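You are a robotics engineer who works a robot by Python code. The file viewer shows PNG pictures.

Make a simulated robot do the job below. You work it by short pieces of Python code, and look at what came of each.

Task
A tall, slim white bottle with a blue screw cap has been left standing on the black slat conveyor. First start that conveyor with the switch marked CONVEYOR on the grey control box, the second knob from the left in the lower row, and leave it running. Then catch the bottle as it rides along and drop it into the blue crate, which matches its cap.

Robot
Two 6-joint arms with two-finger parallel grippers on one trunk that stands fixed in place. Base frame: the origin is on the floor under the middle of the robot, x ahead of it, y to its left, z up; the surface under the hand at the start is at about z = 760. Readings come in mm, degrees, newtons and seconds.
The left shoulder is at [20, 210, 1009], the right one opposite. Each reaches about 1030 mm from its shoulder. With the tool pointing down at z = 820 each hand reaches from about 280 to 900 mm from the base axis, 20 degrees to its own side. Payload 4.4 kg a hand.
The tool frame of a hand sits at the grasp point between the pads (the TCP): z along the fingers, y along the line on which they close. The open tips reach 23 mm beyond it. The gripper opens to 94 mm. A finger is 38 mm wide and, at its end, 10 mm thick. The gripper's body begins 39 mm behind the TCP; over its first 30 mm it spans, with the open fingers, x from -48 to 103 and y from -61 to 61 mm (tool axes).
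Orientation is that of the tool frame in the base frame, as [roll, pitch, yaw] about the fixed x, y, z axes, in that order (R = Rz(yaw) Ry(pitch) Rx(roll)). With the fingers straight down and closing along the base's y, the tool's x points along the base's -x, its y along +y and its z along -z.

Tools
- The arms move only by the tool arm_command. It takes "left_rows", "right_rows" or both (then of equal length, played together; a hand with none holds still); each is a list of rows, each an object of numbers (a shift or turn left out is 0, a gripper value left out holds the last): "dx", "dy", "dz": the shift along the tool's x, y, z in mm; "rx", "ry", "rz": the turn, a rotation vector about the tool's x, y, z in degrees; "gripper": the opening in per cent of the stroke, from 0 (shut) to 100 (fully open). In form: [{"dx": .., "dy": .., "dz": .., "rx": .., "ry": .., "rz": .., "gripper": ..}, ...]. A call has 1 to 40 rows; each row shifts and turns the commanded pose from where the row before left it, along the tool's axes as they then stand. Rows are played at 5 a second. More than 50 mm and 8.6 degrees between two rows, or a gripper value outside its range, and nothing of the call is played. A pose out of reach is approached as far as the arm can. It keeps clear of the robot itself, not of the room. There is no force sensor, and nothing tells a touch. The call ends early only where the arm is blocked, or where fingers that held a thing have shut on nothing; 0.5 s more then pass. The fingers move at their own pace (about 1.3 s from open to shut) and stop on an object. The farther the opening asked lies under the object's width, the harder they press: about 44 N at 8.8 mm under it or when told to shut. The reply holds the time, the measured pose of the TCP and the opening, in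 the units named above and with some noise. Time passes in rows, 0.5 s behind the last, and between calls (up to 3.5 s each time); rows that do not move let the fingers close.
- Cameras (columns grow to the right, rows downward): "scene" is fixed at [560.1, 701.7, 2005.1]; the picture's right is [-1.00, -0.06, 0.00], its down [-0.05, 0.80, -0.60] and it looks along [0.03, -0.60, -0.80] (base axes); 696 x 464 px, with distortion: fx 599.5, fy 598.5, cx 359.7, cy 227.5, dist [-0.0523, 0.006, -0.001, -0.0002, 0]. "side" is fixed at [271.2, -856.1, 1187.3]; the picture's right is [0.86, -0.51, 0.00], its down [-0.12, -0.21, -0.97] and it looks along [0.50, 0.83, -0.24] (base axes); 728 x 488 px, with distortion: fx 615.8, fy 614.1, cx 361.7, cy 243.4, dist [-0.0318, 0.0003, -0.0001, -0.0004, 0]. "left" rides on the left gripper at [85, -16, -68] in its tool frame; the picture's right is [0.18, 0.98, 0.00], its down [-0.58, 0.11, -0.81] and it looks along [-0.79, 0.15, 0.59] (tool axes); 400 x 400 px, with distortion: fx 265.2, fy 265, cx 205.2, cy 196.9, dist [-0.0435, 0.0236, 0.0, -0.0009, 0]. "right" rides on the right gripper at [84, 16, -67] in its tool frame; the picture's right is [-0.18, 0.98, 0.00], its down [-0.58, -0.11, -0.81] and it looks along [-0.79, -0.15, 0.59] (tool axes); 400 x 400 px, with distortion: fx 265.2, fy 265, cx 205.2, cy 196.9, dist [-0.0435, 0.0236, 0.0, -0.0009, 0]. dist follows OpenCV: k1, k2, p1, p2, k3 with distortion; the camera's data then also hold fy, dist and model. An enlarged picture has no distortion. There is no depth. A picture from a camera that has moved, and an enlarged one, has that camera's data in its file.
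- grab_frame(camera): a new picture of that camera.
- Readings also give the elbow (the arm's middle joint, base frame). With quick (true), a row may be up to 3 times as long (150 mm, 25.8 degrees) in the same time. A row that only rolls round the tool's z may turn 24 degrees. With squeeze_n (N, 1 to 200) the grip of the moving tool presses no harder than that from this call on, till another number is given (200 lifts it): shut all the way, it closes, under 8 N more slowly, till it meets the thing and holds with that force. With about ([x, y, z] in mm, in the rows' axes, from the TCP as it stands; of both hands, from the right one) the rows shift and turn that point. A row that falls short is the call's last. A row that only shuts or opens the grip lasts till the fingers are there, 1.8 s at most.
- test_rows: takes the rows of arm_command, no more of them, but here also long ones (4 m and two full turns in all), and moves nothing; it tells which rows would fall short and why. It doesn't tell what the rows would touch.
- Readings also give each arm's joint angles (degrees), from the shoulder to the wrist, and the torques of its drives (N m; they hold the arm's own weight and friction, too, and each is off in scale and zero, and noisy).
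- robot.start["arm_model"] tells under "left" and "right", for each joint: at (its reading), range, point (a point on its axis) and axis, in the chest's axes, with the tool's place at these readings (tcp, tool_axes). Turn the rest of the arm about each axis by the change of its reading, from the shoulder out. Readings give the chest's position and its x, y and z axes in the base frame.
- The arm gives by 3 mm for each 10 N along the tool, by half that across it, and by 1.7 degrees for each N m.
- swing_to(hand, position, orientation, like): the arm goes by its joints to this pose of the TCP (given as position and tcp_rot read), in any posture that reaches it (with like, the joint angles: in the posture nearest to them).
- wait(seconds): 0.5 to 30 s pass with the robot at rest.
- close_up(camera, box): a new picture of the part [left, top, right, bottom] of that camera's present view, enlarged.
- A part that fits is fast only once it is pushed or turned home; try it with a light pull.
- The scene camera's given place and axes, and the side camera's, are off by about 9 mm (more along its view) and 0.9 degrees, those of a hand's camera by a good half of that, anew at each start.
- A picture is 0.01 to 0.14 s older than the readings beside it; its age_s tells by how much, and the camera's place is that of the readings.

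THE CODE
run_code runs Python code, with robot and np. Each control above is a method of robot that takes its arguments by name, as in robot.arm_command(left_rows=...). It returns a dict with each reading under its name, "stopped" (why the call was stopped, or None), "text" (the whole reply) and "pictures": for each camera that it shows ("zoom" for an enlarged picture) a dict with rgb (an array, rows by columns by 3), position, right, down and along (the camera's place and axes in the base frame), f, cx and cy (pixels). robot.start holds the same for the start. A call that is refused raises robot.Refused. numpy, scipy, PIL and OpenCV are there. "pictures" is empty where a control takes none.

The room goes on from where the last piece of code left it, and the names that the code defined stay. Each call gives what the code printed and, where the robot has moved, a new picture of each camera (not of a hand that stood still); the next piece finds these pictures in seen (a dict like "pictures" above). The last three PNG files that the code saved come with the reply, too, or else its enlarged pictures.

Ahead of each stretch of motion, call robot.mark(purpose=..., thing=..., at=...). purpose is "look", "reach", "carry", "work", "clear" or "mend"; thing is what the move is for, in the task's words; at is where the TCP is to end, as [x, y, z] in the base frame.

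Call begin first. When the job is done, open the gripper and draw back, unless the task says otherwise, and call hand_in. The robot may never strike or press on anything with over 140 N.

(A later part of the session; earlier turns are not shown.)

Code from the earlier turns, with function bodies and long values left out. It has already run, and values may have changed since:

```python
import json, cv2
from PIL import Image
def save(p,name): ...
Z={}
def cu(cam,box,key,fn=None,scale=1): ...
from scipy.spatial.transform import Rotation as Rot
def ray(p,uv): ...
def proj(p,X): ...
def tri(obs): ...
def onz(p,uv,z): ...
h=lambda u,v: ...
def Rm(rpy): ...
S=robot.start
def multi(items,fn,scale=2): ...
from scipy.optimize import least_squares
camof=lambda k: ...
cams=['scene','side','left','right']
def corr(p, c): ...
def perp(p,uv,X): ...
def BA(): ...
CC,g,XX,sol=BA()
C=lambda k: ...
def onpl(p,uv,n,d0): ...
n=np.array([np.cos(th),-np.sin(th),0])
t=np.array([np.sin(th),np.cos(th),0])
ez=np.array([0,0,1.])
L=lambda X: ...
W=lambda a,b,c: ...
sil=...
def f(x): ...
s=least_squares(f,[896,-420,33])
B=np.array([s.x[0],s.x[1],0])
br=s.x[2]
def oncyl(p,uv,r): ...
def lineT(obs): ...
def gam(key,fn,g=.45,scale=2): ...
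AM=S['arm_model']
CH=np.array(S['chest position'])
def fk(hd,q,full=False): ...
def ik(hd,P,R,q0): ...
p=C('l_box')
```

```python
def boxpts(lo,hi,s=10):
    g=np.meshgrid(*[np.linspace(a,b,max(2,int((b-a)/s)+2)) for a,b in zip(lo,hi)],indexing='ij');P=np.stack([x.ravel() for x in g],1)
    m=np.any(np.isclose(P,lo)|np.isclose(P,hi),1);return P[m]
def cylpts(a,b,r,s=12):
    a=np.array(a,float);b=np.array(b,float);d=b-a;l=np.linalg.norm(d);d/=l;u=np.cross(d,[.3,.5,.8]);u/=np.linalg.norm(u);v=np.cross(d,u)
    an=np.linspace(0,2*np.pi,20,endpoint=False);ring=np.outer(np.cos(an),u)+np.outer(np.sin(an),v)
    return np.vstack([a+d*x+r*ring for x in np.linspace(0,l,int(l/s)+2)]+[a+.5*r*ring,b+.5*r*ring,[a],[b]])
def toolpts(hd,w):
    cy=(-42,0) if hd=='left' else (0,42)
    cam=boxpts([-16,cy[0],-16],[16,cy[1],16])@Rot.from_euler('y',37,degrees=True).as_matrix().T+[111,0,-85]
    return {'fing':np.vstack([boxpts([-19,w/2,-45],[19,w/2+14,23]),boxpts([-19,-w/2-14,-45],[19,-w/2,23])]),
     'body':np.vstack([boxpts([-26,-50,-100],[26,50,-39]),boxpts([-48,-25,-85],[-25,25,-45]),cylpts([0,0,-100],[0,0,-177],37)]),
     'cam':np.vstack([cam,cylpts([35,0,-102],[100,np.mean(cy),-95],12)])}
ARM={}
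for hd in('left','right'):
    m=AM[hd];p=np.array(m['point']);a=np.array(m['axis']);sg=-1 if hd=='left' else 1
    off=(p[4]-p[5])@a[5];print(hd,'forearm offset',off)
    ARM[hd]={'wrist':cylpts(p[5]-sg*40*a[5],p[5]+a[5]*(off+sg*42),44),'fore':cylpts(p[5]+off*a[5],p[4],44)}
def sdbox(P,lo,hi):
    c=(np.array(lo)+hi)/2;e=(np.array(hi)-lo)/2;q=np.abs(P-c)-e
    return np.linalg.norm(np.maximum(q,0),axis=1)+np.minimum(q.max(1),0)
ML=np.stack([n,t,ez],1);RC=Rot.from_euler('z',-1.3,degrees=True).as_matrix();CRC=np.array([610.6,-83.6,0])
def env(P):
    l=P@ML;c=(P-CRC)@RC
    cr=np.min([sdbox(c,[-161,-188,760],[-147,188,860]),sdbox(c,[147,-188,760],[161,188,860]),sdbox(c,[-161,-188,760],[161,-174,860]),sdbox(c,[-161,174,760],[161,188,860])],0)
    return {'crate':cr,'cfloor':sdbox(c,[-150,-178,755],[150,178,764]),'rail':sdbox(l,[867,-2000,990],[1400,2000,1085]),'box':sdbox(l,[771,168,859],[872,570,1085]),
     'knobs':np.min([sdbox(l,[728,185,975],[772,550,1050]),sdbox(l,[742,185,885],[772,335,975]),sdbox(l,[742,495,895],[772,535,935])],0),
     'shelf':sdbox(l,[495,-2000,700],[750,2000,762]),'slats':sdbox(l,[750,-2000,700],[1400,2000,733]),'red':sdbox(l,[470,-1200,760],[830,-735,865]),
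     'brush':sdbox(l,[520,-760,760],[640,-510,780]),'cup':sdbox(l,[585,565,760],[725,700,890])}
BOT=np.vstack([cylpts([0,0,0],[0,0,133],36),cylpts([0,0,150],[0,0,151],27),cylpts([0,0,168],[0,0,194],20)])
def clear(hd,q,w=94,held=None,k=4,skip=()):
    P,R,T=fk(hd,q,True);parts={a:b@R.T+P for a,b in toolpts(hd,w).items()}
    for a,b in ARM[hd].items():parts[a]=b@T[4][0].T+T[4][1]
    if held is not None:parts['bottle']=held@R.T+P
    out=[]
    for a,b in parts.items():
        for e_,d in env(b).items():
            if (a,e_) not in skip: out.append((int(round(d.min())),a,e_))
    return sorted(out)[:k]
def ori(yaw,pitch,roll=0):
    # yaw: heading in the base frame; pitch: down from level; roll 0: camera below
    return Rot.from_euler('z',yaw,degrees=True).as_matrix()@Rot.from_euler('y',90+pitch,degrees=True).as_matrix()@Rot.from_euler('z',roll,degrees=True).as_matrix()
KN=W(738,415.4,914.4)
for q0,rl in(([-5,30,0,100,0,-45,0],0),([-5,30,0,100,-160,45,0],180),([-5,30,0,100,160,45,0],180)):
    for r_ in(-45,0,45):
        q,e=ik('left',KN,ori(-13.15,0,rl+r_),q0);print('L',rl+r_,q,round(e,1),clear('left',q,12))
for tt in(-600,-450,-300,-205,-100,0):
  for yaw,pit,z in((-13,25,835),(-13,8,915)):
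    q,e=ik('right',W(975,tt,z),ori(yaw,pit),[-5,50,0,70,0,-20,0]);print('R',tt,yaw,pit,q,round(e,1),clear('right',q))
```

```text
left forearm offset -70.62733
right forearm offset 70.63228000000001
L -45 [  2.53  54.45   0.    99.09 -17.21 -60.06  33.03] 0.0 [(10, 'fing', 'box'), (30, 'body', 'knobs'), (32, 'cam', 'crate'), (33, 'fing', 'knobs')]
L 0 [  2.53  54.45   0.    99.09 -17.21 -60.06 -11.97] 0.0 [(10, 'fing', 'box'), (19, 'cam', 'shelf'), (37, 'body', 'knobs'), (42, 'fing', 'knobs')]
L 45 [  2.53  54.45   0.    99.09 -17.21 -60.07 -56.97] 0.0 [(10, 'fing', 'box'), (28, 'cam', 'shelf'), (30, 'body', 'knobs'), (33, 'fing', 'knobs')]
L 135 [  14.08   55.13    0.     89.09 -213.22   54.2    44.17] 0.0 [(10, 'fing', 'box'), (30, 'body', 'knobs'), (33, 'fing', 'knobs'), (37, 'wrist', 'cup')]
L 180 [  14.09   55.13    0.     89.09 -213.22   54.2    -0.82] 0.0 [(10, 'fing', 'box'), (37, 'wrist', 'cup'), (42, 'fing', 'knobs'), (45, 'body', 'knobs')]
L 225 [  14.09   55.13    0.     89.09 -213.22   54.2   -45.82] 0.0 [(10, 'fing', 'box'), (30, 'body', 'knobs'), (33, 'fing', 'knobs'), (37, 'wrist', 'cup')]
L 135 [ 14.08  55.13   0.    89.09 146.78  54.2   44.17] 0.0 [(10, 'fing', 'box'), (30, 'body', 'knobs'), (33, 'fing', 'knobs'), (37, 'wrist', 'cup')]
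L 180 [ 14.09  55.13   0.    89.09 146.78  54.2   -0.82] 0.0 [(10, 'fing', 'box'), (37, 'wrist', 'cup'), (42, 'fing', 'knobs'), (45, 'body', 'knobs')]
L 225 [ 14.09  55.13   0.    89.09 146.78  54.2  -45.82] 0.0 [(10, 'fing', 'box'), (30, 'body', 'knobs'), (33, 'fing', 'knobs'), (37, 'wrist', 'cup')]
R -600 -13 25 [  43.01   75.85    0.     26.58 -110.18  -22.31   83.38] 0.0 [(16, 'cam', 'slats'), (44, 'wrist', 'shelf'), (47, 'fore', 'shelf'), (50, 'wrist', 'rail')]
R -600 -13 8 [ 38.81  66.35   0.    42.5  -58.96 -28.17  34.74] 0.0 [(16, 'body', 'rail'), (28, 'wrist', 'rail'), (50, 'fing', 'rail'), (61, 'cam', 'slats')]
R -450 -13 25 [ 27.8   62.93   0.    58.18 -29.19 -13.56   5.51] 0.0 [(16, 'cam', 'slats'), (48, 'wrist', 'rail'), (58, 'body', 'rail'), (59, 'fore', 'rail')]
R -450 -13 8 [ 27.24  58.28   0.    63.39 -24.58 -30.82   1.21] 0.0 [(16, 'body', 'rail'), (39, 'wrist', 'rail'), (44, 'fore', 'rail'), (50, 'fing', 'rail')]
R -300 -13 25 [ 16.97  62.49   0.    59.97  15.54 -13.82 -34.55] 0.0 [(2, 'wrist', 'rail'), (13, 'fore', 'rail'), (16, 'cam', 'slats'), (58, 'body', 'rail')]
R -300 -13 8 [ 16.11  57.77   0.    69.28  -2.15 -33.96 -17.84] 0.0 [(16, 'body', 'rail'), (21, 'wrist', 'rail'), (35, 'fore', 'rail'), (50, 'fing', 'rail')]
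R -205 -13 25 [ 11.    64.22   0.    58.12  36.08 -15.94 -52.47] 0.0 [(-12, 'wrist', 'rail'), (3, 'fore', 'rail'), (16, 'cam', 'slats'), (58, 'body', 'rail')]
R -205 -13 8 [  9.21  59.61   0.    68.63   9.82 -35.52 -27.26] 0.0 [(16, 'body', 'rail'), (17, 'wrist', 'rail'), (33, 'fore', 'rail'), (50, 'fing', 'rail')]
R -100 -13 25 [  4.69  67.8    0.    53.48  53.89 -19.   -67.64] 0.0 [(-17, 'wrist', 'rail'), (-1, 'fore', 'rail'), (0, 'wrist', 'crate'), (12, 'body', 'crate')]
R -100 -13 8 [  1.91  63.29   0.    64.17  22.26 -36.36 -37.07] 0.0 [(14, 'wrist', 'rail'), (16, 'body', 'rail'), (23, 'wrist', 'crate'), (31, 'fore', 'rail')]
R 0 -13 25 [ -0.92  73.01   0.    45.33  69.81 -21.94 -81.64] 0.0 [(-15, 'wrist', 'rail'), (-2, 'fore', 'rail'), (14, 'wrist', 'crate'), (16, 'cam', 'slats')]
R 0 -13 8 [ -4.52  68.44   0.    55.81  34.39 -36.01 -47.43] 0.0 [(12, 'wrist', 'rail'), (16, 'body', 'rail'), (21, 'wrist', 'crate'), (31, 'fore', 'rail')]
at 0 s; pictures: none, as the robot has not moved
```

```python
YAW=-13.15
RG=ori(YAW,1);PW=W(912,-205,919)
qW,e=ik('right',PW,RG,[9,60,0,70,10,-40,-27]);print(qW,e,clear('right',qW))
q0=np.array(S['right_joint angles'])
for s_ in np.linspace(0,1,11):
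    q=q0+(qW-q0)*s_;print(L(fk('right',q)[0]),clear('right',q,k=2))
RK=ori(YAW,0,-45);PK=W(672,415.4,914.4)
qK,e=ik('left',PK,RK,[2,54,0,99,-17,-60,33]);print(qK,e,clear('left',qK))
q0=np.array(S['left_joint angles'])
for s_ in np.linspace(0,1,11):
    q=q0+(qK-q0)*s_;print(L(fk('left',q)[0]),clear('left',q,k=2))
for tt in(-650,-550,-450,-350,-150,-100,-50,0,50,90):
    for nn in(920,978):
        q,e=ik('right',W(nn,tt,919),RG,qW);print(tt,nn,q,round(e,1),clear('right',q,k=3))
```

```text
[  9.31  54.87   0.    85.55   4.2  -54.03 -22.22] 1.64419416405438e-13 [(22, 'body', 'rail'), (50, 'wrist', 'crate'), (51, 'fing', 'rail'), (54, 'cam', 'slats')]
[ 667.99 -125.04 1175.18] [(180, 'fing', 'rail'), (199, 'body', 'rail')]
[ 708.   -106.24 1137.77] [(125, 'fing', 'rail'), (151, 'body', 'rail')]
[ 746.64  -91.8  1104.11] [(79, 'fing', 'rail'), (107, 'body', 'rail')]
[ 783.44  -82.9  1073.97] [(39, 'fing', 'rail'), (64, 'body', 'rail')]
[ 817.72  -80.5  1046.93] [(2, 'fing', 'rail'), (31, 'body', 'rail')]
[ 848.56  -85.21 1022.45] [(-24, 'fing', 'rail'), (5, 'body', 'rail')]
[874.89 -97.2  999.93] [(-24, 'fing', 'rail'), (-10, 'body', 'rail')]
[ 895.52 -116.18  978.78] [(-21, 'body', 'rail'), (-16, 'fing', 'rail')]
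[ 909.25 -141.37  958.48] [(-21, 'body', 'rail'), (-2, 'fing', 'rail')]
[ 915.02 -171.53  938.64] [(-4, 'body', 'rail'), (23, 'fing', 'rail')]
[ 912. -205.  919.] [(22, 'body', 'rail'), (50, 'wrist', 'crate')]
[  4.29  49.91   0.   111.21 -18.02 -67.49  31.19] 4.1425785833455085e-13 [(33, 'fing', 'knobs'), (46, 'cam', 'crate'), (58, 'cam', 'shelf'), (76, 'fing', 'box')]
[ 506.2   445.36 1081.8 ] [(186, 'body', 'knobs'), (190, 'fing', 'knobs')]
[ 542.3   438.15 1048.67] [(149, 'fing', 'knobs'), (150, 'body', 'knobs')]
[ 575.46  430.87 1019.75] [(112, 'fing', 'knobs'), (120, 'body', 'knobs')]
[605.08 424.02 995.03] [(81, 'fing', 'knobs'), (96, 'body', 'knobs')]
[630.57 418.06 974.38] [(54, 'fing', 'knobs'), (80, 'body', 'knobs')]
[651.41 413.39 957.53] [(33, 'fing', 'knobs'), (70, 'body', 'knobs')]
[667.13 410.31 944.1 ] [(19, 'fing', 'knobs'), (62, 'fing', 'box')]
[677.33 409.   933.62] [(13, 'fing', 'knobs'), (55, 'fing', 'box')]
[681.68 409.51 925.57] [(13, 'fing', 'knobs'), (55, 'fing', 'box')]
[679.95 411.73 919.36] [(19, 'fing', 'knobs'), (51, 'cam', 'crate')]
[672.  415.4 914.4] [(33, 'fing', 'knobs'), (46, 'cam', 'crate')]
-650 920 [ 43.39  61.38   0.    53.06 -51.07 -40.89  25.65] 0.0 [(22, 'body', 'rail'), (46, 'body', 'red'), (46, 'wrist', 'red')]
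-650 978 [ 42.57  77.06   0.    20.11 -70.32 -30.67  49.92] 9.7 [(20, 'body', 'rail'), (41, 'wrist', 'rail'), (50, 'fing', 'rail')]
-550 920 [ 36.19  55.4    0.    69.15 -34.9  -44.03   8.62] 0.0 [(22, 'body', 'rail'), (51, 'fing', 'rail'), (54, 'cam', 'slats')]
-550 978 [ 34.84  64.01   0.    50.54 -40.5  -35.37  16.74] 0.0 [(22, 'body', 'rail'), (44, 'wrist', 'rail'), (51, 'fing', 'rail')]
-450 920 [ 28.68  53.03   0.    78.17 -22.04 -47.04  -3.11] 0.0 [(22, 'body', 'rail'), (51, 'fing', 'rail'), (54, 'cam', 'slats')]
-450 978 [ 27.56  59.96   0.    62.35 -24.26 -38.51   0.81] 0.0 [(22, 'body', 'rail'), (51, 'fing', 'rail'), (51, 'wrist', 'rail')]
-350 920 [ 20.86  52.85   0.    82.94 -10.67 -49.86 -12.11] 0.0 [(22, 'body', 'rail'), (51, 'fing', 'rail'), (54, 'cam', 'slats')]
-350 978 [ 20.23  59.03   0.    67.97 -11.45 -41.14 -10.41] 0.0 [(22, 'body', 'rail'), (37, 'wrist', 'rail'), (43, 'fore', 'rail')]
-150 920 [  5.06  57.33   0.    82.19   9.52 -53.47 -25.72] 0.0 [(14, 'cam', 'crate'), (22, 'body', 'rail'), (31, 'wrist', 'crate')]
-150 978 [  5.64  62.9    0.    67.21  10.16 -44.13 -27.31] 0.0 [(22, 'body', 'rail'), (23, 'wrist', 'rail'), (35, 'fore', 'rail')]
-100 920 [  1.26  59.29   0.    79.93  14.23 -53.69 -28.8 ] 0.0 [(-1, 'cam', 'crate'), (7, 'wrist', 'crate'), (22, 'body', 'rail')]
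-100 978 [  2.15  64.86   0.    64.68  15.22 -44.16 -31.25] 0.0 [(11, 'wrist', 'crate'), (22, 'body', 'rail'), (22, 'wrist', 'rail')]
-50 920 [ -2.41  61.56   0.    76.82  18.88 -53.57 -31.98] 0.0 [(8, 'cam', 'crate'), (22, 'body', 'rail'), (22, 'wrist', 'crate')]
-50 978 [ -1.23  67.23   0.    61.12  20.32 -43.83 -35.38] 0.0 [(3, 'wrist', 'crate'), (22, 'body', 'rail'), (22, 'wrist', 'rail')]
0 920 [ -5.93  64.15   0.    72.8   23.51 -53.09 -35.38] 0.0 [(14, 'wrist', 'crate'), (18, 'cam', 'crate'), (22, 'body', 'rail')]
0 978 [ -4.47  70.03   0.    56.42  25.58 -43.08 -39.91] 0.0 [(5, 'wrist', 'crate'), (21, 'wrist', 'rail'), (22, 'body', 'rail')]
50 920 [ -9.28  67.08   0.    67.78  28.21 -52.24 -39.16] 0.0 [(9, 'wrist', 'crate'), (10, 'wrist', 'box'), (20, 'wrist', 'knobs')]
50 978 [ -7.55  73.36   0.    50.31  31.21 -41.84 -45.14] 0.0 [(7, 'wrist', 'box'), (7, 'wrist', 'crate'), (21, 'wrist', 'rail')]
90 920 [-11.81  69.72   0.    62.96  32.08 -51.27 -42.57] 0.0 [(-11, 'wrist', 'box'), (-7, 'wrist', 'knobs'), (5, 'wrist', 'crate')]
90 978 [ -9.86  76.54   0.    44.09  36.24 -40.4  -50.19] 0.0 [(-28, 'wrist', 'box'), (-5, 'fore', 'box'), (3, 'wrist', 'knobs')]
at 0 s; pictures: none, as the robot has not moved
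```

```python
def torows(P0,R0,poses,grip=None):
    rows=[];P,R=P0,R0
    for i,(p,r) in enumerate(poses):
        d=R.T@(p-P);v=Rot.from_matrix(R.T@r).as_rotvec(degrees=True)
        row=dict(zip(('dx','dy','dz','rx','ry','rz'),[round(float(x),3) for x in(*d,*v)]))
        if grip is not None and grip[i] is not None: row['gripper']=float(grip[i])
        rows.append(row);P,R=p,r
    return rows
def mx(rows):return max(np.linalg.norm([r['dx'],r['dy'],r['dz']]) for r in rows),max(np.linalg.norm([r['rx'],r['ry'],r['rz']]) for r in rows)
def ease(N,a=.2):
    u=(np.arange(N)+.5)/N;v=np.minimum(1,np.minimum(u,1-u)/a);return np.cumsum(v)/v.sum()
def jpath(hd,q0,qm,q1,N):
    qs=[(1-s)**2*q0+2*s*(1-s)*qm+s*s*q1 for s in np.linspace(0,1,201)]
    F=[fk(hd,q) for q in qs]
    d=[0]+[np.hypot(np.linalg.norm(a[0]-b[0])/50,np.degrees(Rot.from_matrix(a[1].T@b[1]).magnitude())/8.6) for a,b in zip(F,F[1:])]
    d=np.cumsum(d);d/=d[-1];ss=np.interp(ease(N),d,np.linspace(0,1,201))
    return [(1-s)**2*q0+2*s*(1-s)*qm+s*s*q1 for s in ss]
N=20
q0r=np.array(AM['right']['at']);q0l=np.array(AM['left']['at'])
qm,_=ik('right',W(740,-215,925),ori(YAW,5),qW);print(qm)
pr=jpath('right',q0r,qm,qW,N)
PK=W(690,415.4,914.4);qK,e=ik('left',PK,RK,qK)
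qml,_=ik('left',W(620,420,930),ori(YAW,10,-40),qK);print(qml)
pl=jpath('left',q0l,qml,qK,N)
for a,b in zip(pr,pl):print(L(fk('right',a)[0]).round(),a[4:6].round(),clear('right',a,k=1),'|',L(fk('left',b)[0]).round(),b[4:6].round(),clear('left',b,50,k=1))
CMD={'right':(np.array([622.3,-273.9,1175.2]),ori(0,90)),'left':(np.array([595.1,318.4,1081.2]),ori(0,90))}
orth=lambda R:Rot.from_matrix(R).as_matrix()
posR=[(fk('right',q)[0],orth(fk('right',q)[1])) for q in pr];posL=[(fk('left',q)[0],orth(fk('left',q)[1])) for q in pl]
rowsR=torows(*CMD['right'],posR);rowsL=torows(*CMD['left'],posL,[None]*8+[36]+[None]*11)
print(mx(rowsR),mx(rowsL))
print(robot.test_rows(left_rows=rowsL,right_rows=rowsR)['text'])
```

```text
[  8.64  42.12   0.   118.92   5.72 -70.89 -21.36]
[  4.44  41.86   0.   119.63 -15.33 -58.18  24.84]
[ 670. -123. 1172.] [-20.  74.] [(176, 'fing', 'rail')] | [ 508.  445. 1079.] [-23.  60.] [(184, 'body', 'knobs')]
[ 676. -119. 1162.] [-20.  71.] [(166, 'fing', 'rail')] | [ 515.  443. 1072.] [-23.  58.] [(177, 'body', 'knobs')]
[ 685. -113. 1146.] [-19.  66.] [(150, 'fing', 'rail')] | [ 525.  440. 1060.] [-22.  53.] [(166, 'body', 'knobs')]
[ 699. -104. 1124.] [-17.  59.] [(131, 'fing', 'rail')] | [ 539.  436. 1044.] [-22.  47.] [(153, 'body', 'knobs')]
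[ 714.  -95. 1100.] [-16.  50.] [(112, 'fing', 'rail')] | [ 555.  432. 1027.] [-22.  39.] [(138, 'body', 'knobs')]
[ 729.  -88. 1076.] [-14.  40.] [(95, 'fing', 'rail')] | [ 570.  427. 1012.] [-21.  32.] [(123, 'fing', 'knobs')]
[ 744.  -84. 1054.] [-12.  31.] [(77, 'fing', 'rail')] | [585. 423. 997.] [-21.  24.] [(107, 'fing', 'knobs')]
[ 759.  -82. 1034.] [-11.  21.] [(61, 'fing', 'rail')] | [598. 420. 984.] [-20.  16.] [(93, 'fing', 'knobs')]
[ 773.  -84. 1015.] [-9. 11.] [(45, 'fing', 'rail')] | [611. 416. 972.] [-20.   7.] [(79, 'fing', 'knobs')]
[786. -90. 998.] [-7.  0.] [(33, 'fing', 'rail')] | [623. 414. 962.] [-19.  -1.] [(67, 'fing', 'knobs')]
[ 799. -100.  983.] [ -5. -10.] [(27, 'fing', 'rail')] | [633. 412. 953.] [-19. -10.] [(58, 'fing', 'knobs')]
[ 810. -112.  970.] [ -3. -19.] [(28, 'fing', 'rail')] | [642. 411. 945.] [-18. -18.] [(50, 'fing', 'knobs')]
[ 819. -128.  958.] [ -2. -28.] [(16, 'cam', 'crate')] | [649. 411. 939.] [-18. -27.] [(45, 'fing', 'knobs')]
[ 829. -145.  948.] [  0. -37.] [(2, 'cam', 'crate')] | [656. 412. 934.] [-18. -35.] [(41, 'fing', 'knobs')]
[ 839. -163.  939.] [  2. -44.] [(18, 'cam', 'crate')] | [661. 413. 929.] [-17. -44.] [(38, 'fing', 'knobs')]
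[ 851. -182.  930.] [  3. -51.] [(35, 'cam', 'crate')] | [666. 415. 925.] [-17. -52.] [(36, 'fing', 'knobs')]
[ 869. -196.  923.] [  4. -55.] [(41, 'body', 'rail')] | [672. 416. 921.] [-17. -59.] [(33, 'fing', 'knobs')]
[ 890. -203.  919.] [  4. -56.] [(29, 'body', 'rail')] | [680. 416. 918.] [-17. -63.] [(29, 'fing', 'knobs')]
[ 906. -205.  919.] [  4. -55.] [(23, 'body', 'rail')] | [687. 416. 915.] [-18. -65.] [(26, 'fing', 'knobs')]
[ 912. -205.  919.] [  4. -54.] [(22, 'body', 'rail')] | [690. 415. 914.] [-18. -66.] [(25, 'fing', 'knobs')]
(np.float64(30.04578093509969), np.float64(6.98429158898739)) (np.float64(23.652796747953506), np.float64(6.524170828542122))
every row is in reach
at 0 s; pictures: scene, side
```

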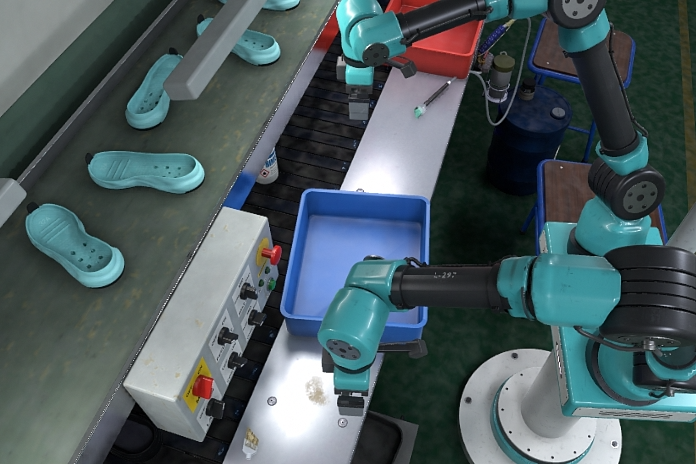

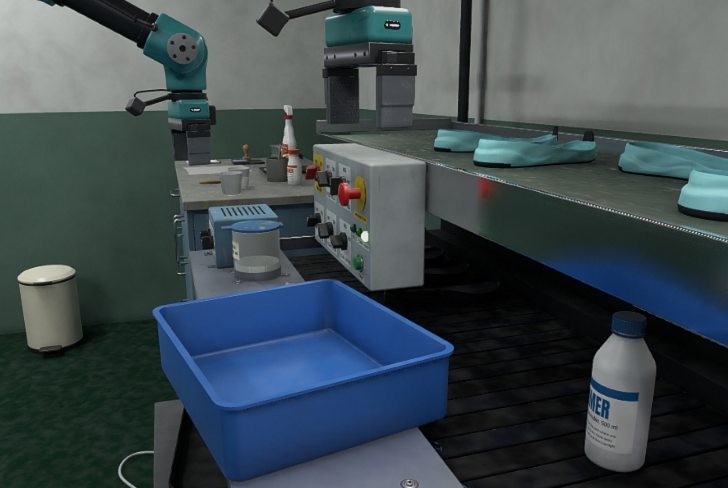

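```python
for yaw in(-20,-13,-5,3,10):
  for pit in(1,3):
    o=[]
    for tt in(-500,-350,-205,-160,-130,-100,-60,-20,30):
        R=ori(yaw,pit);c=[]
        for back in(55,25,0):
            q,e=ik('right',W(975,tt,919)-back*R[:,2],R,qW);c.append(clear('right',q,k=1)[0])
        c=min(c);o.append(f'{c[0]}{c[1][0]}{c[2][0]}')
    print(yaw,pit,o)
for via in((740,-300,935),(730,-330,935),(720,-300,945)):
    qm,_=ik('right',W(*via),ori(YAW,5),qW);pr=jpath('right',q0r,qm,qW,N)
    print(via,[clear('right',a,k=1)[0][0] for a in pr],[int(L(fk('right',a)[0])[1]) for a in pr])
```

```text
-20 1 ['21br', '20wr', '13wr', '9cc', '3cc', '3wc', '3wc', '3wc', '4wb']
-20 3 ['17br', '16wr', '11wr', '6cc', '0cc', '1cc', '9cc', '10wc', '6wb']
-13 1 ['21br', '21br', '21br', '21br', '2cc', '-1cc', '3wc', '3wc', '4wc']
-13 3 ['17br', '17br', '17br', '17br', '-2cc', '-2cc', '4cc', '9wc', '10wc']
-5 1 ['21br', '21br', '21br', '21br', '17cc', '-2cc', '3cc', '5wc', '5wc']
-5 3 ['17br', '17br', '17br', '17br', '17br', '-5cc', '1cc', '9cc', '11wc']
3 1 ['21br', '21br', '21br', '21br', '21br', '10cc', '1cc', '8wc', '7wc']
3 3 ['17br', '17br', '17br', '17br', '17br', '10cc', '-2cc', '6cc', '14wc']
10 1 ['21br', '21br', '21br', '21br', '19wc', '21br', '-1cc', '7cc', '11wc']
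10 3 ['16br', '16br', '16br', '16br', '16br', '16br', '-5cc', '4cc', '14cc']
(740, -300, 935) [176, 166, 149, 128, 109, 90, 73, 56, 41, 28, 21, 22, 25, 28, 30, 37, 36, 25, 22, 22] [-124, -122, -120, -118, -117, -117, -120, -125, -132, -142, -154, -168, -183, -199, -213, -225, -226, -217, -208, -204]
(730, -330, 935) [176, 165, 149, 128, 108, 89, 72, 56, 41, 29, 24, 25, 28, 30, 33, 39, 35, 25, 22, 22] [-124, -124, -124, -124, -125, -129, -133, -141, -150, -161, -174, -189, -205, -220, -233, -241, -235, -220, -209, -204]
(720, -300, 945) [176, 166, 150, 130, 111, 94, 77, 61, 47, 35, 27, 25, 26, 29, 30, 35, 38, 25, 22, 22] [-124, -123, -121, -119, -118, -118, -121, -126, -133, -144, -156, -170, -186, -201, -216, -226, -226, -217, -208, -204]
at 0 s; pictures: none, as the robot has not moved
```

```python
RG=ori(0,1);PW=W(975,-205,919)-70*RG[:,2];qW,e=ik('right',PW,RG,qW);print(PW,L(PW),qW,clear('right',qW))
N=18
for via in((730,-280,935),(720,-290,935),(710,-300,935)):
    qm,_=ik('right',W(*via),ori(0,5),qW);pr=jpath('right',q0r,qm,qW,N)
    print(via,[clear('right',a,k=1)[0][0] for a in pr],[int(L(fk('right',a)[0])[1]) for a in pr])
pl=jpath('left',q0l,qml,qK,N)
print([a[4:6].round() for a in pr],[a[4:6].round() for a in pl])
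posR=[(fk('right',q)[0],orth(fk('right',q)[1])) for q in pr];posL=[(fk('left',q)[0],orth(fk('left',q)[1])) for q in pl]
rowsR=torows(*CMD['right'],posR);rowsL=torows(*CMD['left'],posL,[None]*8+[36]+[None]*(N-9))
print(mx(rowsR),mx(rowsL))
r=robot.test_rows(left_rows=rowsL,right_rows=rowsR);print({k:v for k,v in r.items() if k!='pictures'})
```

```text
[ 832.81 -421.44  920.22] [ 906.85 -220.92  920.22] [ 14.05  52.97   0.    89.53 -17.3  -52.82  -9.63] [(21, 'body', 'rail'), (49, 'wrist', 'crate'), (50, 'fing', 'rail'), (55, 'cam', 'slats')]
(730, -280, 935) [175, 163, 143, 118, 98, 79, 61, 45, 32, 25, 26, 29, 33, 38, 42, 26, 21, 21] [-124, -125, -125, -127, -131, -135, -141, -149, -159, -170, -183, -197, -212, -225, -233, -230, -223, -220]
(720, -290, 935) [175, 162, 143, 119, 98, 80, 62, 47, 34, 28, 29, 32, 35, 39, 40, 27, 21, 21] [-124, -125, -127, -130, -134, -140, -147, -155, -166, -177, -191, -205, -219, -232, -237, -231, -224, -220]
(710, -300, 935) [175, 162, 143, 119, 99, 80, 63, 48, 36, 31, 32, 34, 37, 40, 39, 27, 21, 21] [-125, -126, -128, -132, -138, -144, -152, -162, -173, -185, -199, -213, -227, -238, -241, -233, -224, -220]
[array([-20.,  74.]), array([-20.,  70.]), array([-20.,  64.]), array([-21.,  55.]), array([-21.,  45.]), array([-21.,  35.]), array([-21.,  24.]), array([-21.,  14.]), array([-21.,   3.]), array([-21.,  -8.]), array([-21., -19.]), array([-21., -29.]), array([-20., -39.]), array([-20., -47.]), array([-19., -53.]), array([-18., -54.]), array([-17., -53.]), array([-17., -53.])] [array([-23.,  60.]), array([-23.,  57.]), array([-22.,  51.]), array([-22.,  43.]), array([-21.,  35.]), array([-21.,  26.]), array([-20.,  17.]), array([-20.,   8.]), array([-19.,  -1.]), array([-19., -10.]), array([-18., -20.]), array([-18., -30.]), array([-17.,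 -39.]), array([-17., -48.]), array([-17., -57.]), array([-17., -62.]), array([-18., -65.]), array([-18., -66.])]
(np.float64(32.86782399247021), np.float64(7.41505185416798)) (np.float64(26.164097270878656), np.float64(7.229646395225703))
{'stopped': None, 'text': 'every row is in reach', 'every row is in reach': ''}
at 0 s; pictures: scene, side
```

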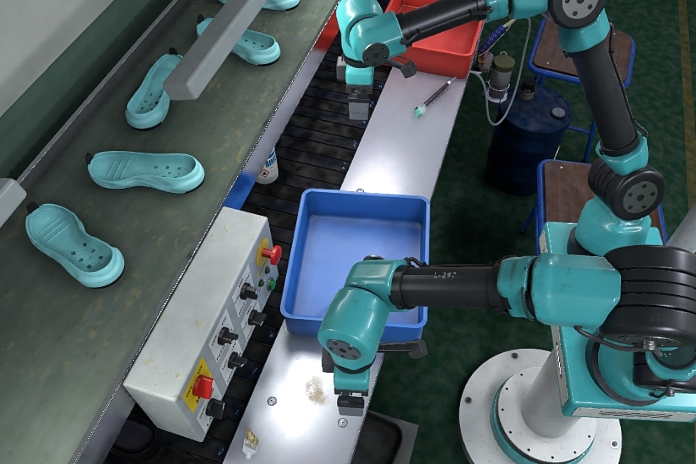

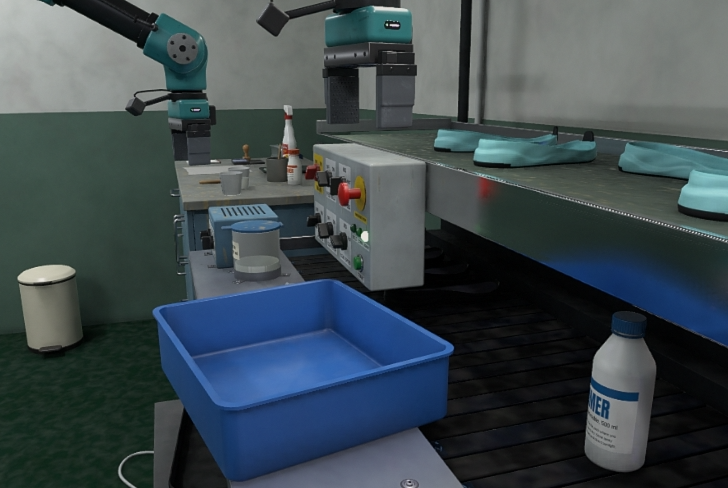

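```python
import time
robot.mark(purpose='reach',thing='white bottle with blue cap (wait beside its lane)',at=[float(x) for x in PW])
w0=time.time();r1=robot.arm_command(right_rows=rowsR);w1=time.time();CMD['right']=posR[-1]
print(r1['text'],list(r1['pictures']),w1-w0)
if r1['stopped'] is None and np.linalg.norm(np.array(r1['right_position'])-PW)<5:
    robot.mark(purpose='reach',thing='CONVEYOR switch',at=[float(x) for x in PK])
    r2=robot.arm_command(left_rows=rowsL);CMD['left']=posL[-1]
    print(r2['text'],list(r2['pictures']),time.time()-w1,PK)
```

```text
t: 4.1
left_position: [595.5, 318.4, 1080.9]
left_tcp_rot: [180.0, -0.1, 180.0]
left_gripper_width: 94.1
left_joint angles: [-4.9, 23.2, 0.0, 99.3, -22.9, 61.3, 16.6]
left_joint torques: [-6.77, -25.23, -3.44, -10.25, -0.58, 0.3, -0.39]
left_elbow: [241.4, 334.6, 1407.3]
right_position: [832.4, -421.9, 920.0]
right_tcp_rot: [-178.5, 88.7, -178.4]
right_gripper_width: 94.2
right_joint angles: [13.9, 52.9, 0.0, 89.7, -17.0, -52.7, -9.8]
right_joint torques: [-13.46, -38.83, -0.38, -7.25, -0.65, -1.01, -0.09]
right_elbow: [403.7, -385.7, 1210.4]
right joints allow a turn about the tool's z of: [180.0, -160.0]
chest position: [-0.3, 0.5, 1008.5]
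chest axes: [[1.0, 0.0, 0.0], [0.0, 1.0, 0.0], [0.0, 0.0, 1.0]] [] 2.4621026515960693
t: 8.1
left_position: [765.8, 247.5, 914.7]
left_tcp_rot: [-89.7, 45.0, -102.9]
left_gripper_width: 33.9
left_joint angles: [3.9, 51.0, 0.0, 108.2, -17.9, -65.8, 31.8]
left_joint torques: [-9.69, -33.88, -3.44, -6.25, -0.41, -0.88, -0.32]
left_elbow: [408.9, 325.5, 1244.2]
right_position: [832.2, -422.0, 919.9]
right_tcp_rot: [-178.2, 88.8, -178.4]
right_gripper_width: 94.2
right_joint angles: [14.0, 52.8, 0.0, 89.7, -17.0, -52.6, -9.8]
right_joint torques: [-12.95, -38.59, -0.13, -7.32, -0.69, -1.12, 0.0]
right_elbow: [403.7, -385.7, 1210.4]
left joints allow a turn about the tool's z of: [200.0, -140.0]
chest position: [-0.3, 0.5, 1008.5]
chest axes: [[1.0, 0.0001, 0.0], [-0.0001, 1.0, 0.0], [0.0, 0.0, 1.0]] [] 3.2080514430999756 [766.41 247.53 914.4 ]
at 8 s; pictures: scene, right, left, side
```

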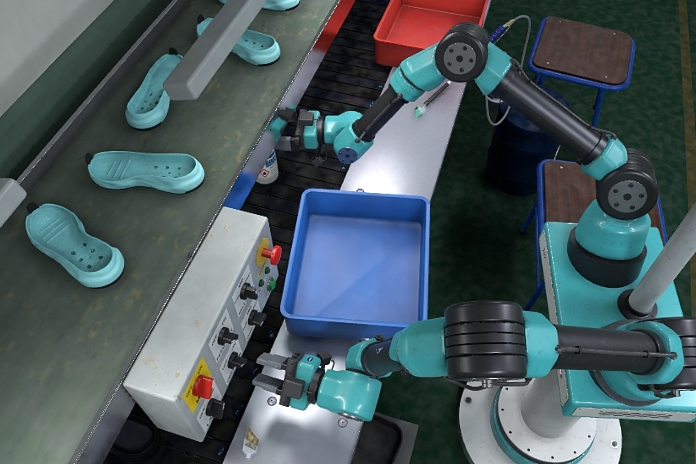

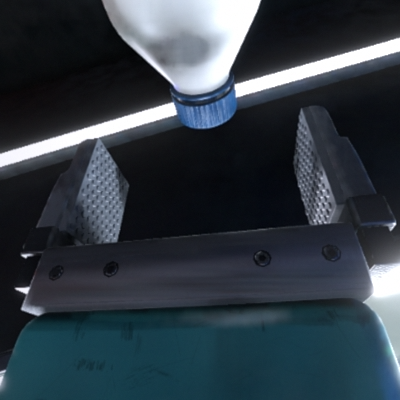

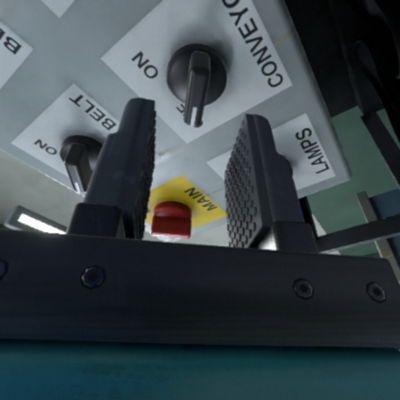

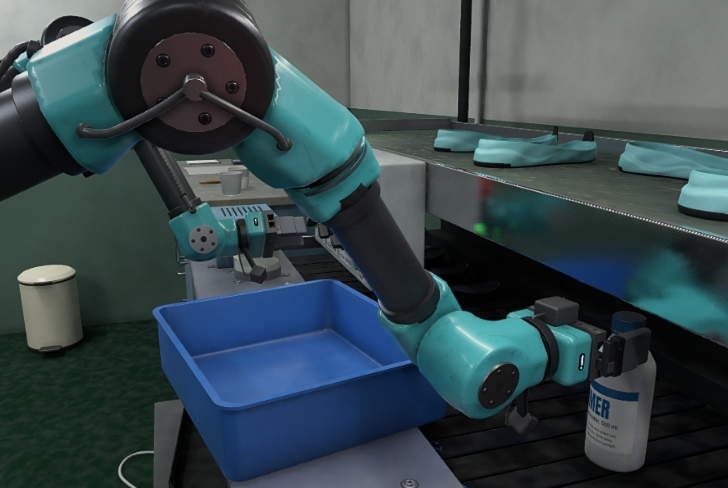

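```python
cu('left',[90,0,300,210],'l_n');cu('right',[130,20,290,180],'r_n');cu('side',[500,270,700,403],'sd_n')
def over(key,pts,fn,sc=2):
    im=cv2.resize(Z[key]['rgb'].astype(np.uint8),None,fx=sc,fy=sc,interpolation=cv2.INTER_CUBIC)
    for u in proj(C(key),np.array(pts)):cv2.circle(im,(int(round((u[0]+.5)*sc-.5)),int(round((u[1]+.5)*sc-.5))),2,(255,0,0),-1)
    Image.fromarray(im).save(fn)
an=np.linspace(0,2*np.pi,24,endpoint=False)
over('l_n',[XX[k] for k in('TL','TR','BL','BR')]+[W(744.1,426.3,925.1),W(744.1,417.4,916.4),W(744.1,415.4,914.4)]+[W(765,415.4+17*np.cos(a),914.4+17*np.sin(a)) for a in an],'a.png')
bp=[W(975+r_*np.cos(a),-205+r_*np.sin(a),z) for a in an for r_,z in((19,926),(19,904),(35.5,866))]
over('r_n',bp,'b.png');over('sd_n',bp,'c.png')
for cam in('side','scene','right'):
    w0=time.time();r=robot.grab_frame(camera=cam);print(cam,time.time()-w0,{k:v for k,v in r.items() if k!='pictures'},r['pictures'][cam]['age_s'])
```

```text
l_n 1.87 times; it has an f, cx and cy of its own (400, 400, 3) 495.3 218.9 375.3
r_n 2.45 times; it has an f, cx and cy of its own (400, 400, 3) 649.5 187.4 441.3
sd_n 3.57 times; it has an f, cx and cy of its own (485, 728, 3) 2196.5 -494.2 -94.1
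side 0.9591455459594727 {'stopped': None, 'text': 'taken', 'taken': ''} 0.078
scene 0.4555177688598633 {'stopped': None, 'text': 'taken', 'taken': ''} 0.085
right 0.2772550582885742 {'stopped': None, 'text': 'taken', 'taken': ''} 0.1
at 8 s; pictures: a.png, b.png, c.png
```

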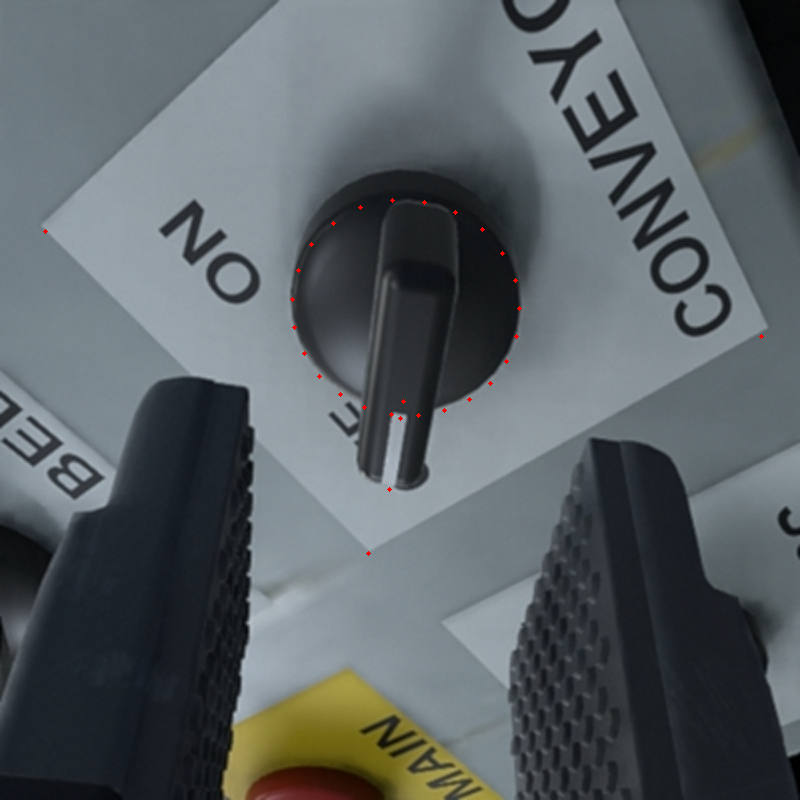

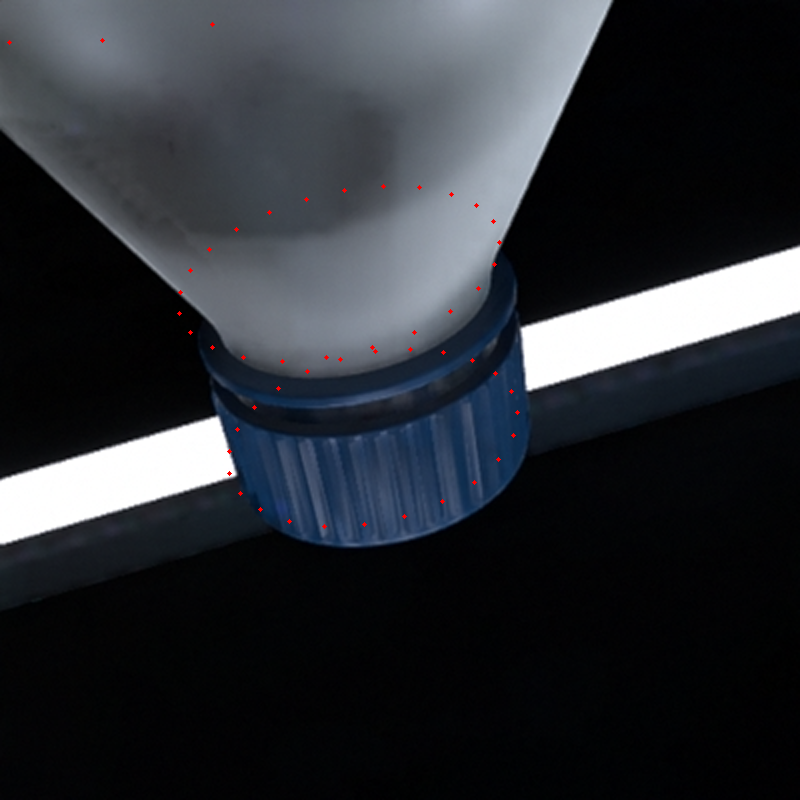

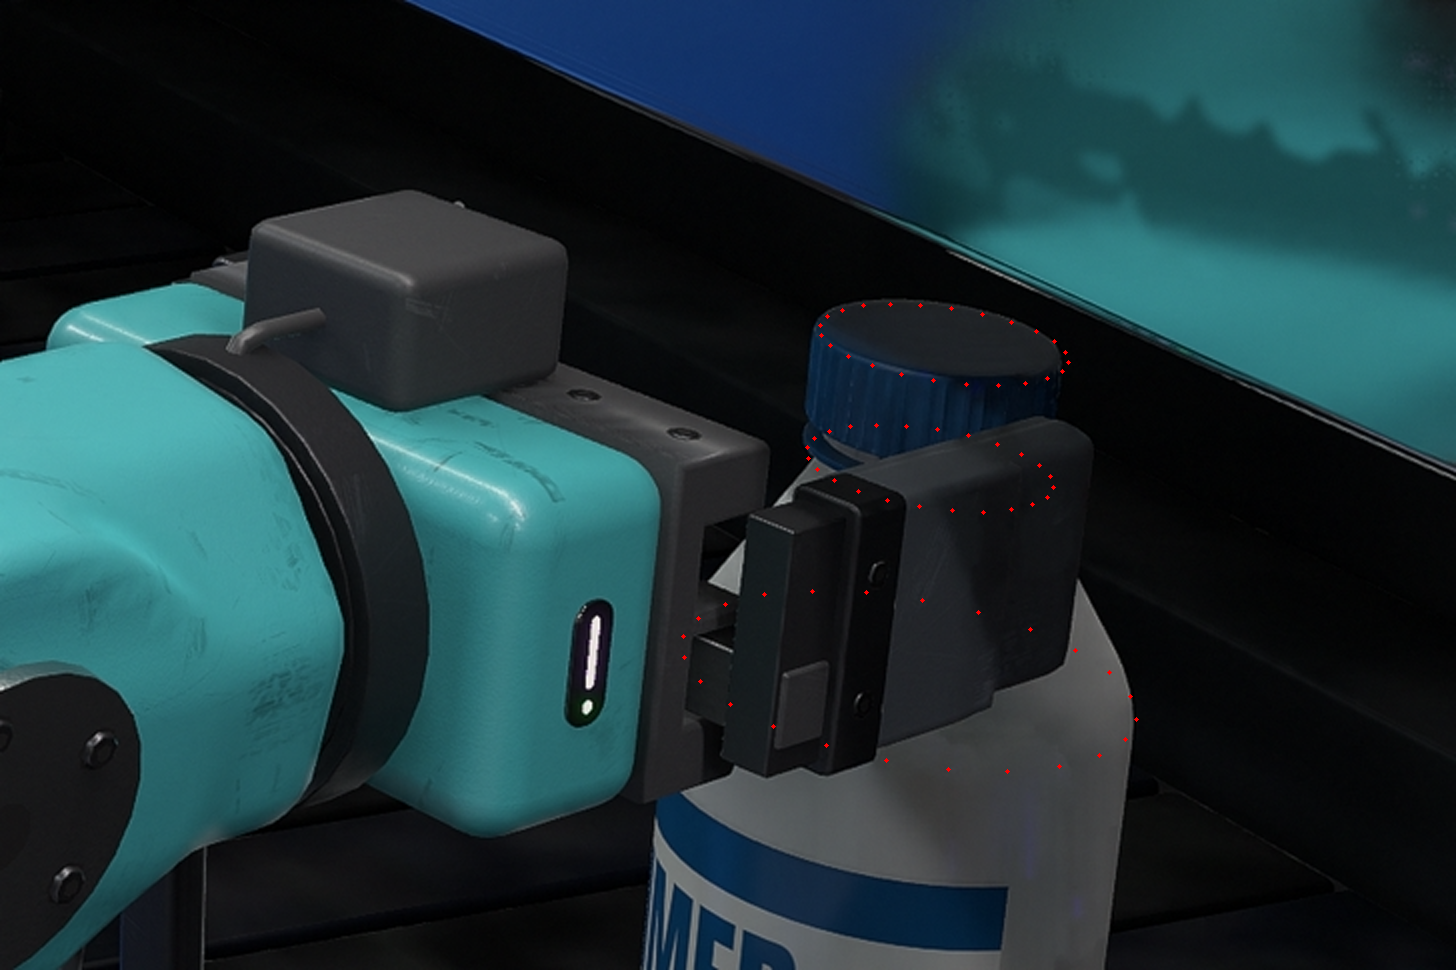

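```python
BN,BT,GZ=973.5,-203.5,919.5
TG=np.arange(-700,160,1.)
def prof(p,zs,fn):
    im=fn(p['rgb'].astype(np.float32));o=[];ok=np.ones(len(TG),bool)
    for z in zs:
        X=BN*n+np.outer(TG,t)+z*ez;u=proj(p,X).astype(np.float32);D=X-p['position']
        ok&=(u[:,0]>1)&(u[:,0]<im.shape[1]-2)&(u[:,1]>1)&(u[:,1]<im.shape[0]-2)&(D@p['along']>.6*np.linalg.norm(D,axis=1))
        o.append(cv2.remap(im,u[None,:,0],u[None,:,1],cv2.INTER_LINEAR)[0])
    return np.mean(o,0)*ok,ok
white=lambda a:a.min(2);blue=lambda a:np.clip(255*(a[...,2]-a[...,0])/(a[...,2]+40),0,255)
CFG={'side':([744,748,752],white),'scene':([746,750,754],white),'right':([920,922,924],blue)}
import scipy.ndimage as ndi
def locate(cam,pic):
    p=corr(pic,CC[cam]);y,ok=prof(p,*CFG[cam]);m=ndi.binary_closing(y>THR[cam],np.ones(9));lab,k=ndi.label(m)
    if k==0:return None
    i=1+np.argmax(ndi.sum(m,lab,range(1,k+1)));w=np.where(lab==i)[0];a,b=w[0],w[-1];rr=19 if cam=='right' else 35
    est=[]
    for j,sg in((a,1),(b,-1)):
        if not ok[max(0,min(len(TG)-1,j-6*sg))]:continue
        d=L(W(BN,TG[j],0)-p['position'])[:2];est.append(TG[j]+sg*rr*np.linalg.norm(d)/abs(d[0]))
    return est
THR={'side':32,'scene':50,'right':35}
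for cam in('side','scene','right'):
    pic=robot.grab_frame(camera=cam)['pictures'][cam];y,ok=prof(corr(pic,CC[cam]),*CFG[cam])
    print(cam,TG[ok][[0,-1]],y[ok][::8].round().astype(int).tolist(),locate(cam,pic))
def catchplan(p,v,yaw=0,pit=1):
    # p: the bottle's t at the call's start, with the arm's lag included
    e0=p-(-205);N1=int(np.clip(np.ceil((abs(e0)+abs(v)*.6)/32),2,9));poses=[];grip=[]
    backs=list(np.linspace(70,52,N1+1)[1:])+[30,10,-2]+[-2]*7
    s=np.concatenate([ease(N1+1,.3),np.ones(12)])
    for k,b in enumerate(backs):
        j=k-N1;tau=.2*(k+1) if j<9 else .2*(k+.6)
        R=ori(yaw*s[k],1+(pit-1)*s[k]);z=GZ+{8:6,9:10}.get(j,0)
        poses.append((W(BN,p+v*tau-e0*(1-s[k]),z)-b*R[:,2],R));grip.append(0 if j==2 else None)
    return poses,grip
def pathclear(hd,poses,q,w=94,held=None,skip=()):
    o=[]
    for P,R in poses:
        q,e=ik(hd,P,R,q);c=clear(hd,q,w,held,1,skip)[0];o.append(c if e<1 else(-99,'ik','ik'))
    return o
for v in(-60,-30,10,20,30,45,60):
    print(v,[(yaw,pit,min(pathclear('right',catchplan(BT+3*v,v,yaw,pit)[0],qW))) for yaw,pit in(((0,1),(-15,1)) if v<0 else((0,1),(15,1),(25,1),(32,1),(25,3)))])
```

```text
side [-279.  159.] [9, 11, 12, 7, 44, 76, 81, 85, 88, 90, 86, 90, 92, 94, 103, 102, 96, 12, 11, 10, 9, 7, 11, 15, 17, 17, 12, 11, 13, 17, 18, 15, 17, 29, 35, 36, 37, 43, 18, 20, 23, 22, 32, 44, 55, 43, 43, 47, 63, 130, 172, 162, 165, 167, 167] [np.float64(-198.44873495031396), np.float64(-203.53064065656514)]
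scene [-700.  159.] [17, 17, 15, 16, 19, 18, 16, 11, 11, 19, 25, 28, 28, 21, 18, 25, 25, 25, 23, 14, 19, 21, 16, 18, 18, 14, 15, 32, 48, 26, 7, 8, 28, 24, 28, 26, 15, 12, 16, 14, 11, 12, 11, 45, 73, 65, 56, 52, 54, 53, 42, 24, 19, 32, 73, 52, 46, 46, 54, 100, 131, 132, 119, 71, 105, 122, 107, 102, 27, 13, 16, 20, 16, 25, 26, 24, 20, 11, 17, 21, 24, 136, 186, 184, 184, 186, 187, 187, 186, 187, 184, 185, 184, 184, 185, 183, 182, 180, 179, 176, 174, 171, 169, 170, 171, 170, 170, 169] [np.float64(6.459651916662111), np.float64(102.39508668687549)]
right [-336.  -78.] [8, 6, 5, 3, 2, 0, 0, 2, 0, 0, 0, 0, 0, 0, 2, 85, 76, 92, 82, 6, 0, 0, 0, 0, 0, 0, 0, 0, 0, 0, 0, 0, 0] [np.float64(-203.9977635588446), np.float64(-204.54745620663135)]
-60 [(0, 1, (11, 'body', 'rail')), (-15, 1, (11, 'body', 'rail'))]
-30 [(0, 1, (11, 'body', 'rail')), (-15, 1, (11, 'body', 'rail'))]
10 [(0, 1, (11, 'body', 'rail')), (15, 1, (11, 'body', 'rail')), (25, 1, (7, 'wrist', 'rail')), (32, 1, (1, 'wrist', 'rail')), (25, 3, (1, 'wrist', 'rail'))]
20 [(0, 1, (11, 'body', 'rail')), (15, 1, (9, 'wrist', 'crate')), (25, 1, (8, 'wrist', 'rail')), (32, 1, (1, 'wrist', 'rail')), (25, 3, (1, 'wrist', 'rail'))]
30 [(0, 1, (0, 'cam', 'crate')), (15, 1, (11, 'body', 'rail')), (25, 1, (-6, 'wrist', 'crate')), (32, 1, (-7, 'wrist', 'crate')), (25, 3, (-3, 'wrist', 'crate'))]
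45 [(0, 1, (-7, 'cam', 'crate')), (15, 1, (0, 'cam', 'crate')), (25, 1, (-1, 'wrist', 'crate')), (32, 1, (-7, 'wrist', 'crate')), (25, 3, (3, 'wrist', 'rail'))]
60 [(0, 1, (-50, 'wrist', 'box')), (15, 1, (-36, 'wrist', 'box')), (25, 1, (-15, 'wrist', 'box')), (32, 1, (-7, 'wrist', 'crate')), (25, 3, (-15, 'wrist', 'box'))]
at 8 s; pictures: none, as the robot has not moved
```

```python
def play(hd,poses,grip=None,**kw):
    r=robot.arm_command(**{hd+'_rows':torows(*CMD[hd],poses,grip)},**kw)
    CMD[hd]=poses[-1] if r['stopped'] is None else (np.array(r[hd+'_position']),Rm(r[hd+'_tcp_rot']))
    return r
KN=W(738.5,415.5,914.1)
robot.mark(purpose='reach',thing='CONVEYOR switch',at=[float(x) for x in KN])
P0=CMD['left'][0]
r=play('left',[(P0+(KN-P0)*s,RK) for s in(.35,.75,1,1)],[None,None,None,0])
print(r['text'],L(np.array(r['left_position'])))
```

```text
t: 9.8
left_position: [811.2, 237.2, 915.4]
left_tcp_rot: [-89.8, 45.0, -103.0]
left_gripper_width: 10.2
left_joint angles: [2.6, 54.3, 0.0, 99.3, -17.3, -60.3, 33.0]
left_joint torques: [-8.89, -34.17, -3.44, -8.36, -0.17, -0.51, -0.32]
left_elbow: [421.5, 310.6, 1227.2]
right_position: [832.0, -422.3, 919.9]
right_tcp_rot: [-178.5, 88.8, -178.6]
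right_gripper_width: 94.2
right_joint angles: [14.0, 52.8, 0.0, 89.7, -17.0, -52.6, -9.8]
right_joint torques: [-13.48, -38.56, 0.23, -6.98, -0.57, -1.05, -0.01]
right_elbow: [403.7, -385.7, 1210.4]
left joints allow a turn about the tool's z of: [200.0, -140.0]
chest position: [-0.4, 0.5, 1008.5]
chest axes: [[1.0, -0.0001, 0.0001], [0.0001, 1.0, 0.0], [-0.0001, 0.0, 1.0]] [735.97 415.53 915.4 ]
at 10 s; pictures: scene, left, side
```

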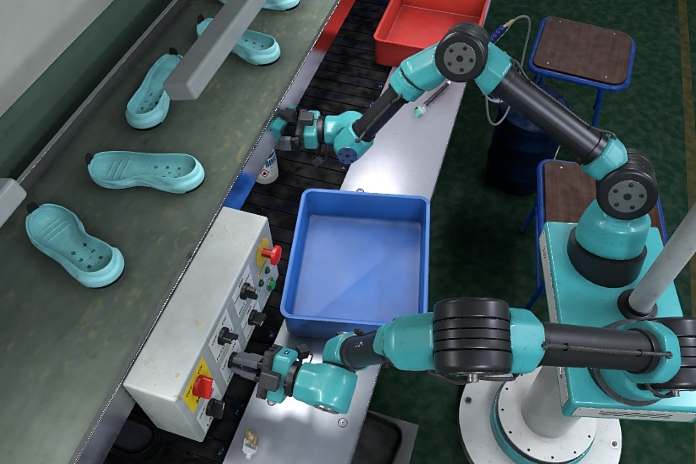

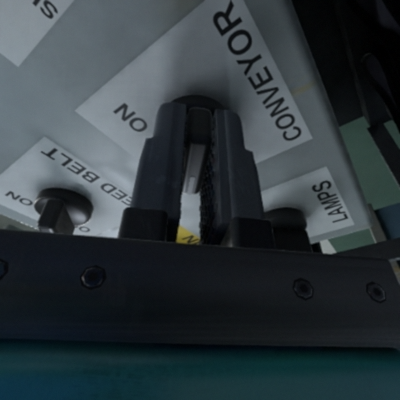

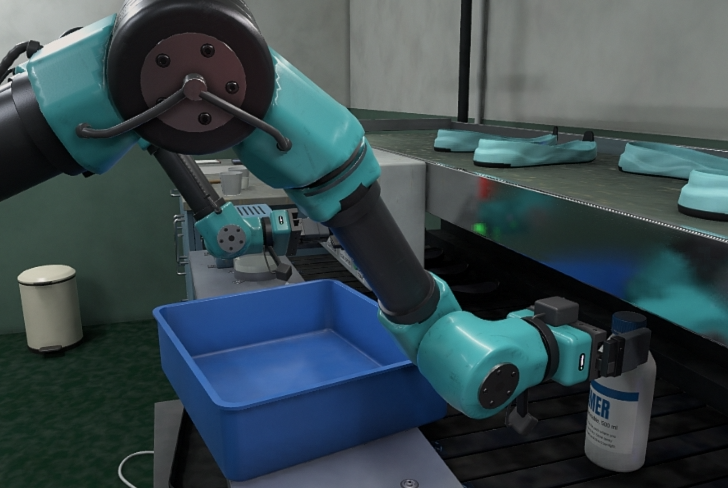

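```python
VALID={'right':TG>-1e9,'side':TG<-20,'scene':(TG<-372)|((TG>-225)&(TG<-62))};THR.update(side=40,scene=65)
def locate(cam,pic):
    p=corr(pic,CC[cam]);y,ok=prof(p,*CFG[cam]);ok=ok&VALID[cam];y=y*ok
    m=ndi.binary_closing(y>THR[cam],np.ones(9));lab,k=ndi.label(m)
    if k==0:return None
    i=1+np.argmax(ndi.sum(m,lab,range(1,k+1)));w=np.where(lab==i)[0];a,b=w[0],w[-1];rr=19 if cam=='right' else 35
    if b-a<(12 if cam=='right' else 20) or (cam=='right' and b-a>70):return None
    est=[]
    for j,sg in((a,1),(b,-1)):
        if not ok[max(0,min(len(TG)-1,j-6*sg))]:continue
        d=L(W(BN,TG[j],0)-p['position'])[:2]
        est.append(TG[j]-43 if(cam=='scene' and sg<0) else TG[j]+sg*rr*np.linalg.norm(d)/abs(d[0]))
    return float(np.mean(est))+(.7 if cam=='right' else 0) if est else None
PICS=[];OBS=[]
def observe(tr):
    for k,cam in enumerate(('right','side','scene')):
        pic=robot.grab_frame(camera=cam)['pictures'][cam];PICS.append(pic);x=locate(cam,pic)
        if x is not None:break
    OBS.append(dict(t=tr,k=k+1,x=x,age=pic['age_s'],cam=cam));return x
def estimate(durs):
    T=max(0,(OBS[-1]['t']-OBS[0]['t']-sum(durs))/sum(1+1.5*o['k'] for o in OBS[:-1]))
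    good=[o for o in OBS if o['x'] is not None]
    ts=[o['t']+T*(1+1.5*(o['k']-1))-o['age'] for o in good];xs=[o['x'] for o in good]
    v=np.polyfit(ts[-3:],xs[-3:],1)[0];t0=OBS[-1]['t']+T*(1+1.5*OBS[-1]['k'])
    return v,xs[-1]+v*(t0+.255-ts[-1]),T
for cam in('right','side','scene'):print(cam,locate(cam,robot.grab_frame(camera=cam)['pictures'][cam]))
turn=[(KN,ori(YAW,0,-45+a)) for a in(12,33,55,77,90,90,90)];tgrip=[None]*6+[32]
print(robot.test_rows(left_rows=torows(*CMD['left'],turn,tgrip))['text'],pathclear('left',turn,qK,32))
for v,yaw in((-25,0),(-60,0),(25,15),(45,15)):
    w0=time.time();ps,gr=catchplan(BT+3*v,v,yaw);rows=torows(*CMD['right'],ps,gr);w0=time.time()-w0
    print(v,len(rows),mx(rows),w0,robot.test_rows(right_rows=rows)['text'])
```

```text
right -203.57587526101491
side -200.46557940024067
scene -203.0
every row is in reach [(9, 'fing', 'box'), (9, 'fing', 'box'), (9, 'fing', 'box'), (9, 'fing', 'box'), (9, 'fing', 'box'), (9, 'fing', 'box'), (9, 'fing', 'box')]
-25 13 (np.float64(30.148125530453797), np.float64(0.0)) 0.0031554698944091797 every row is in reach
-60 17 (np.float64(42.98768589956896), np.float64(0.0)) 0.001956939697265625 every row is in reach
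25 13 (np.float64(32.08878371020005), np.float64(5.293799486191369)) 0.0019059181213378906 every row is in reach
45 16 (np.float64(35.496636136400305), np.float64(3.058459252630317)) 0.0018367767333984375 every row is in reach
at 10 s; pictures: scene, side
```

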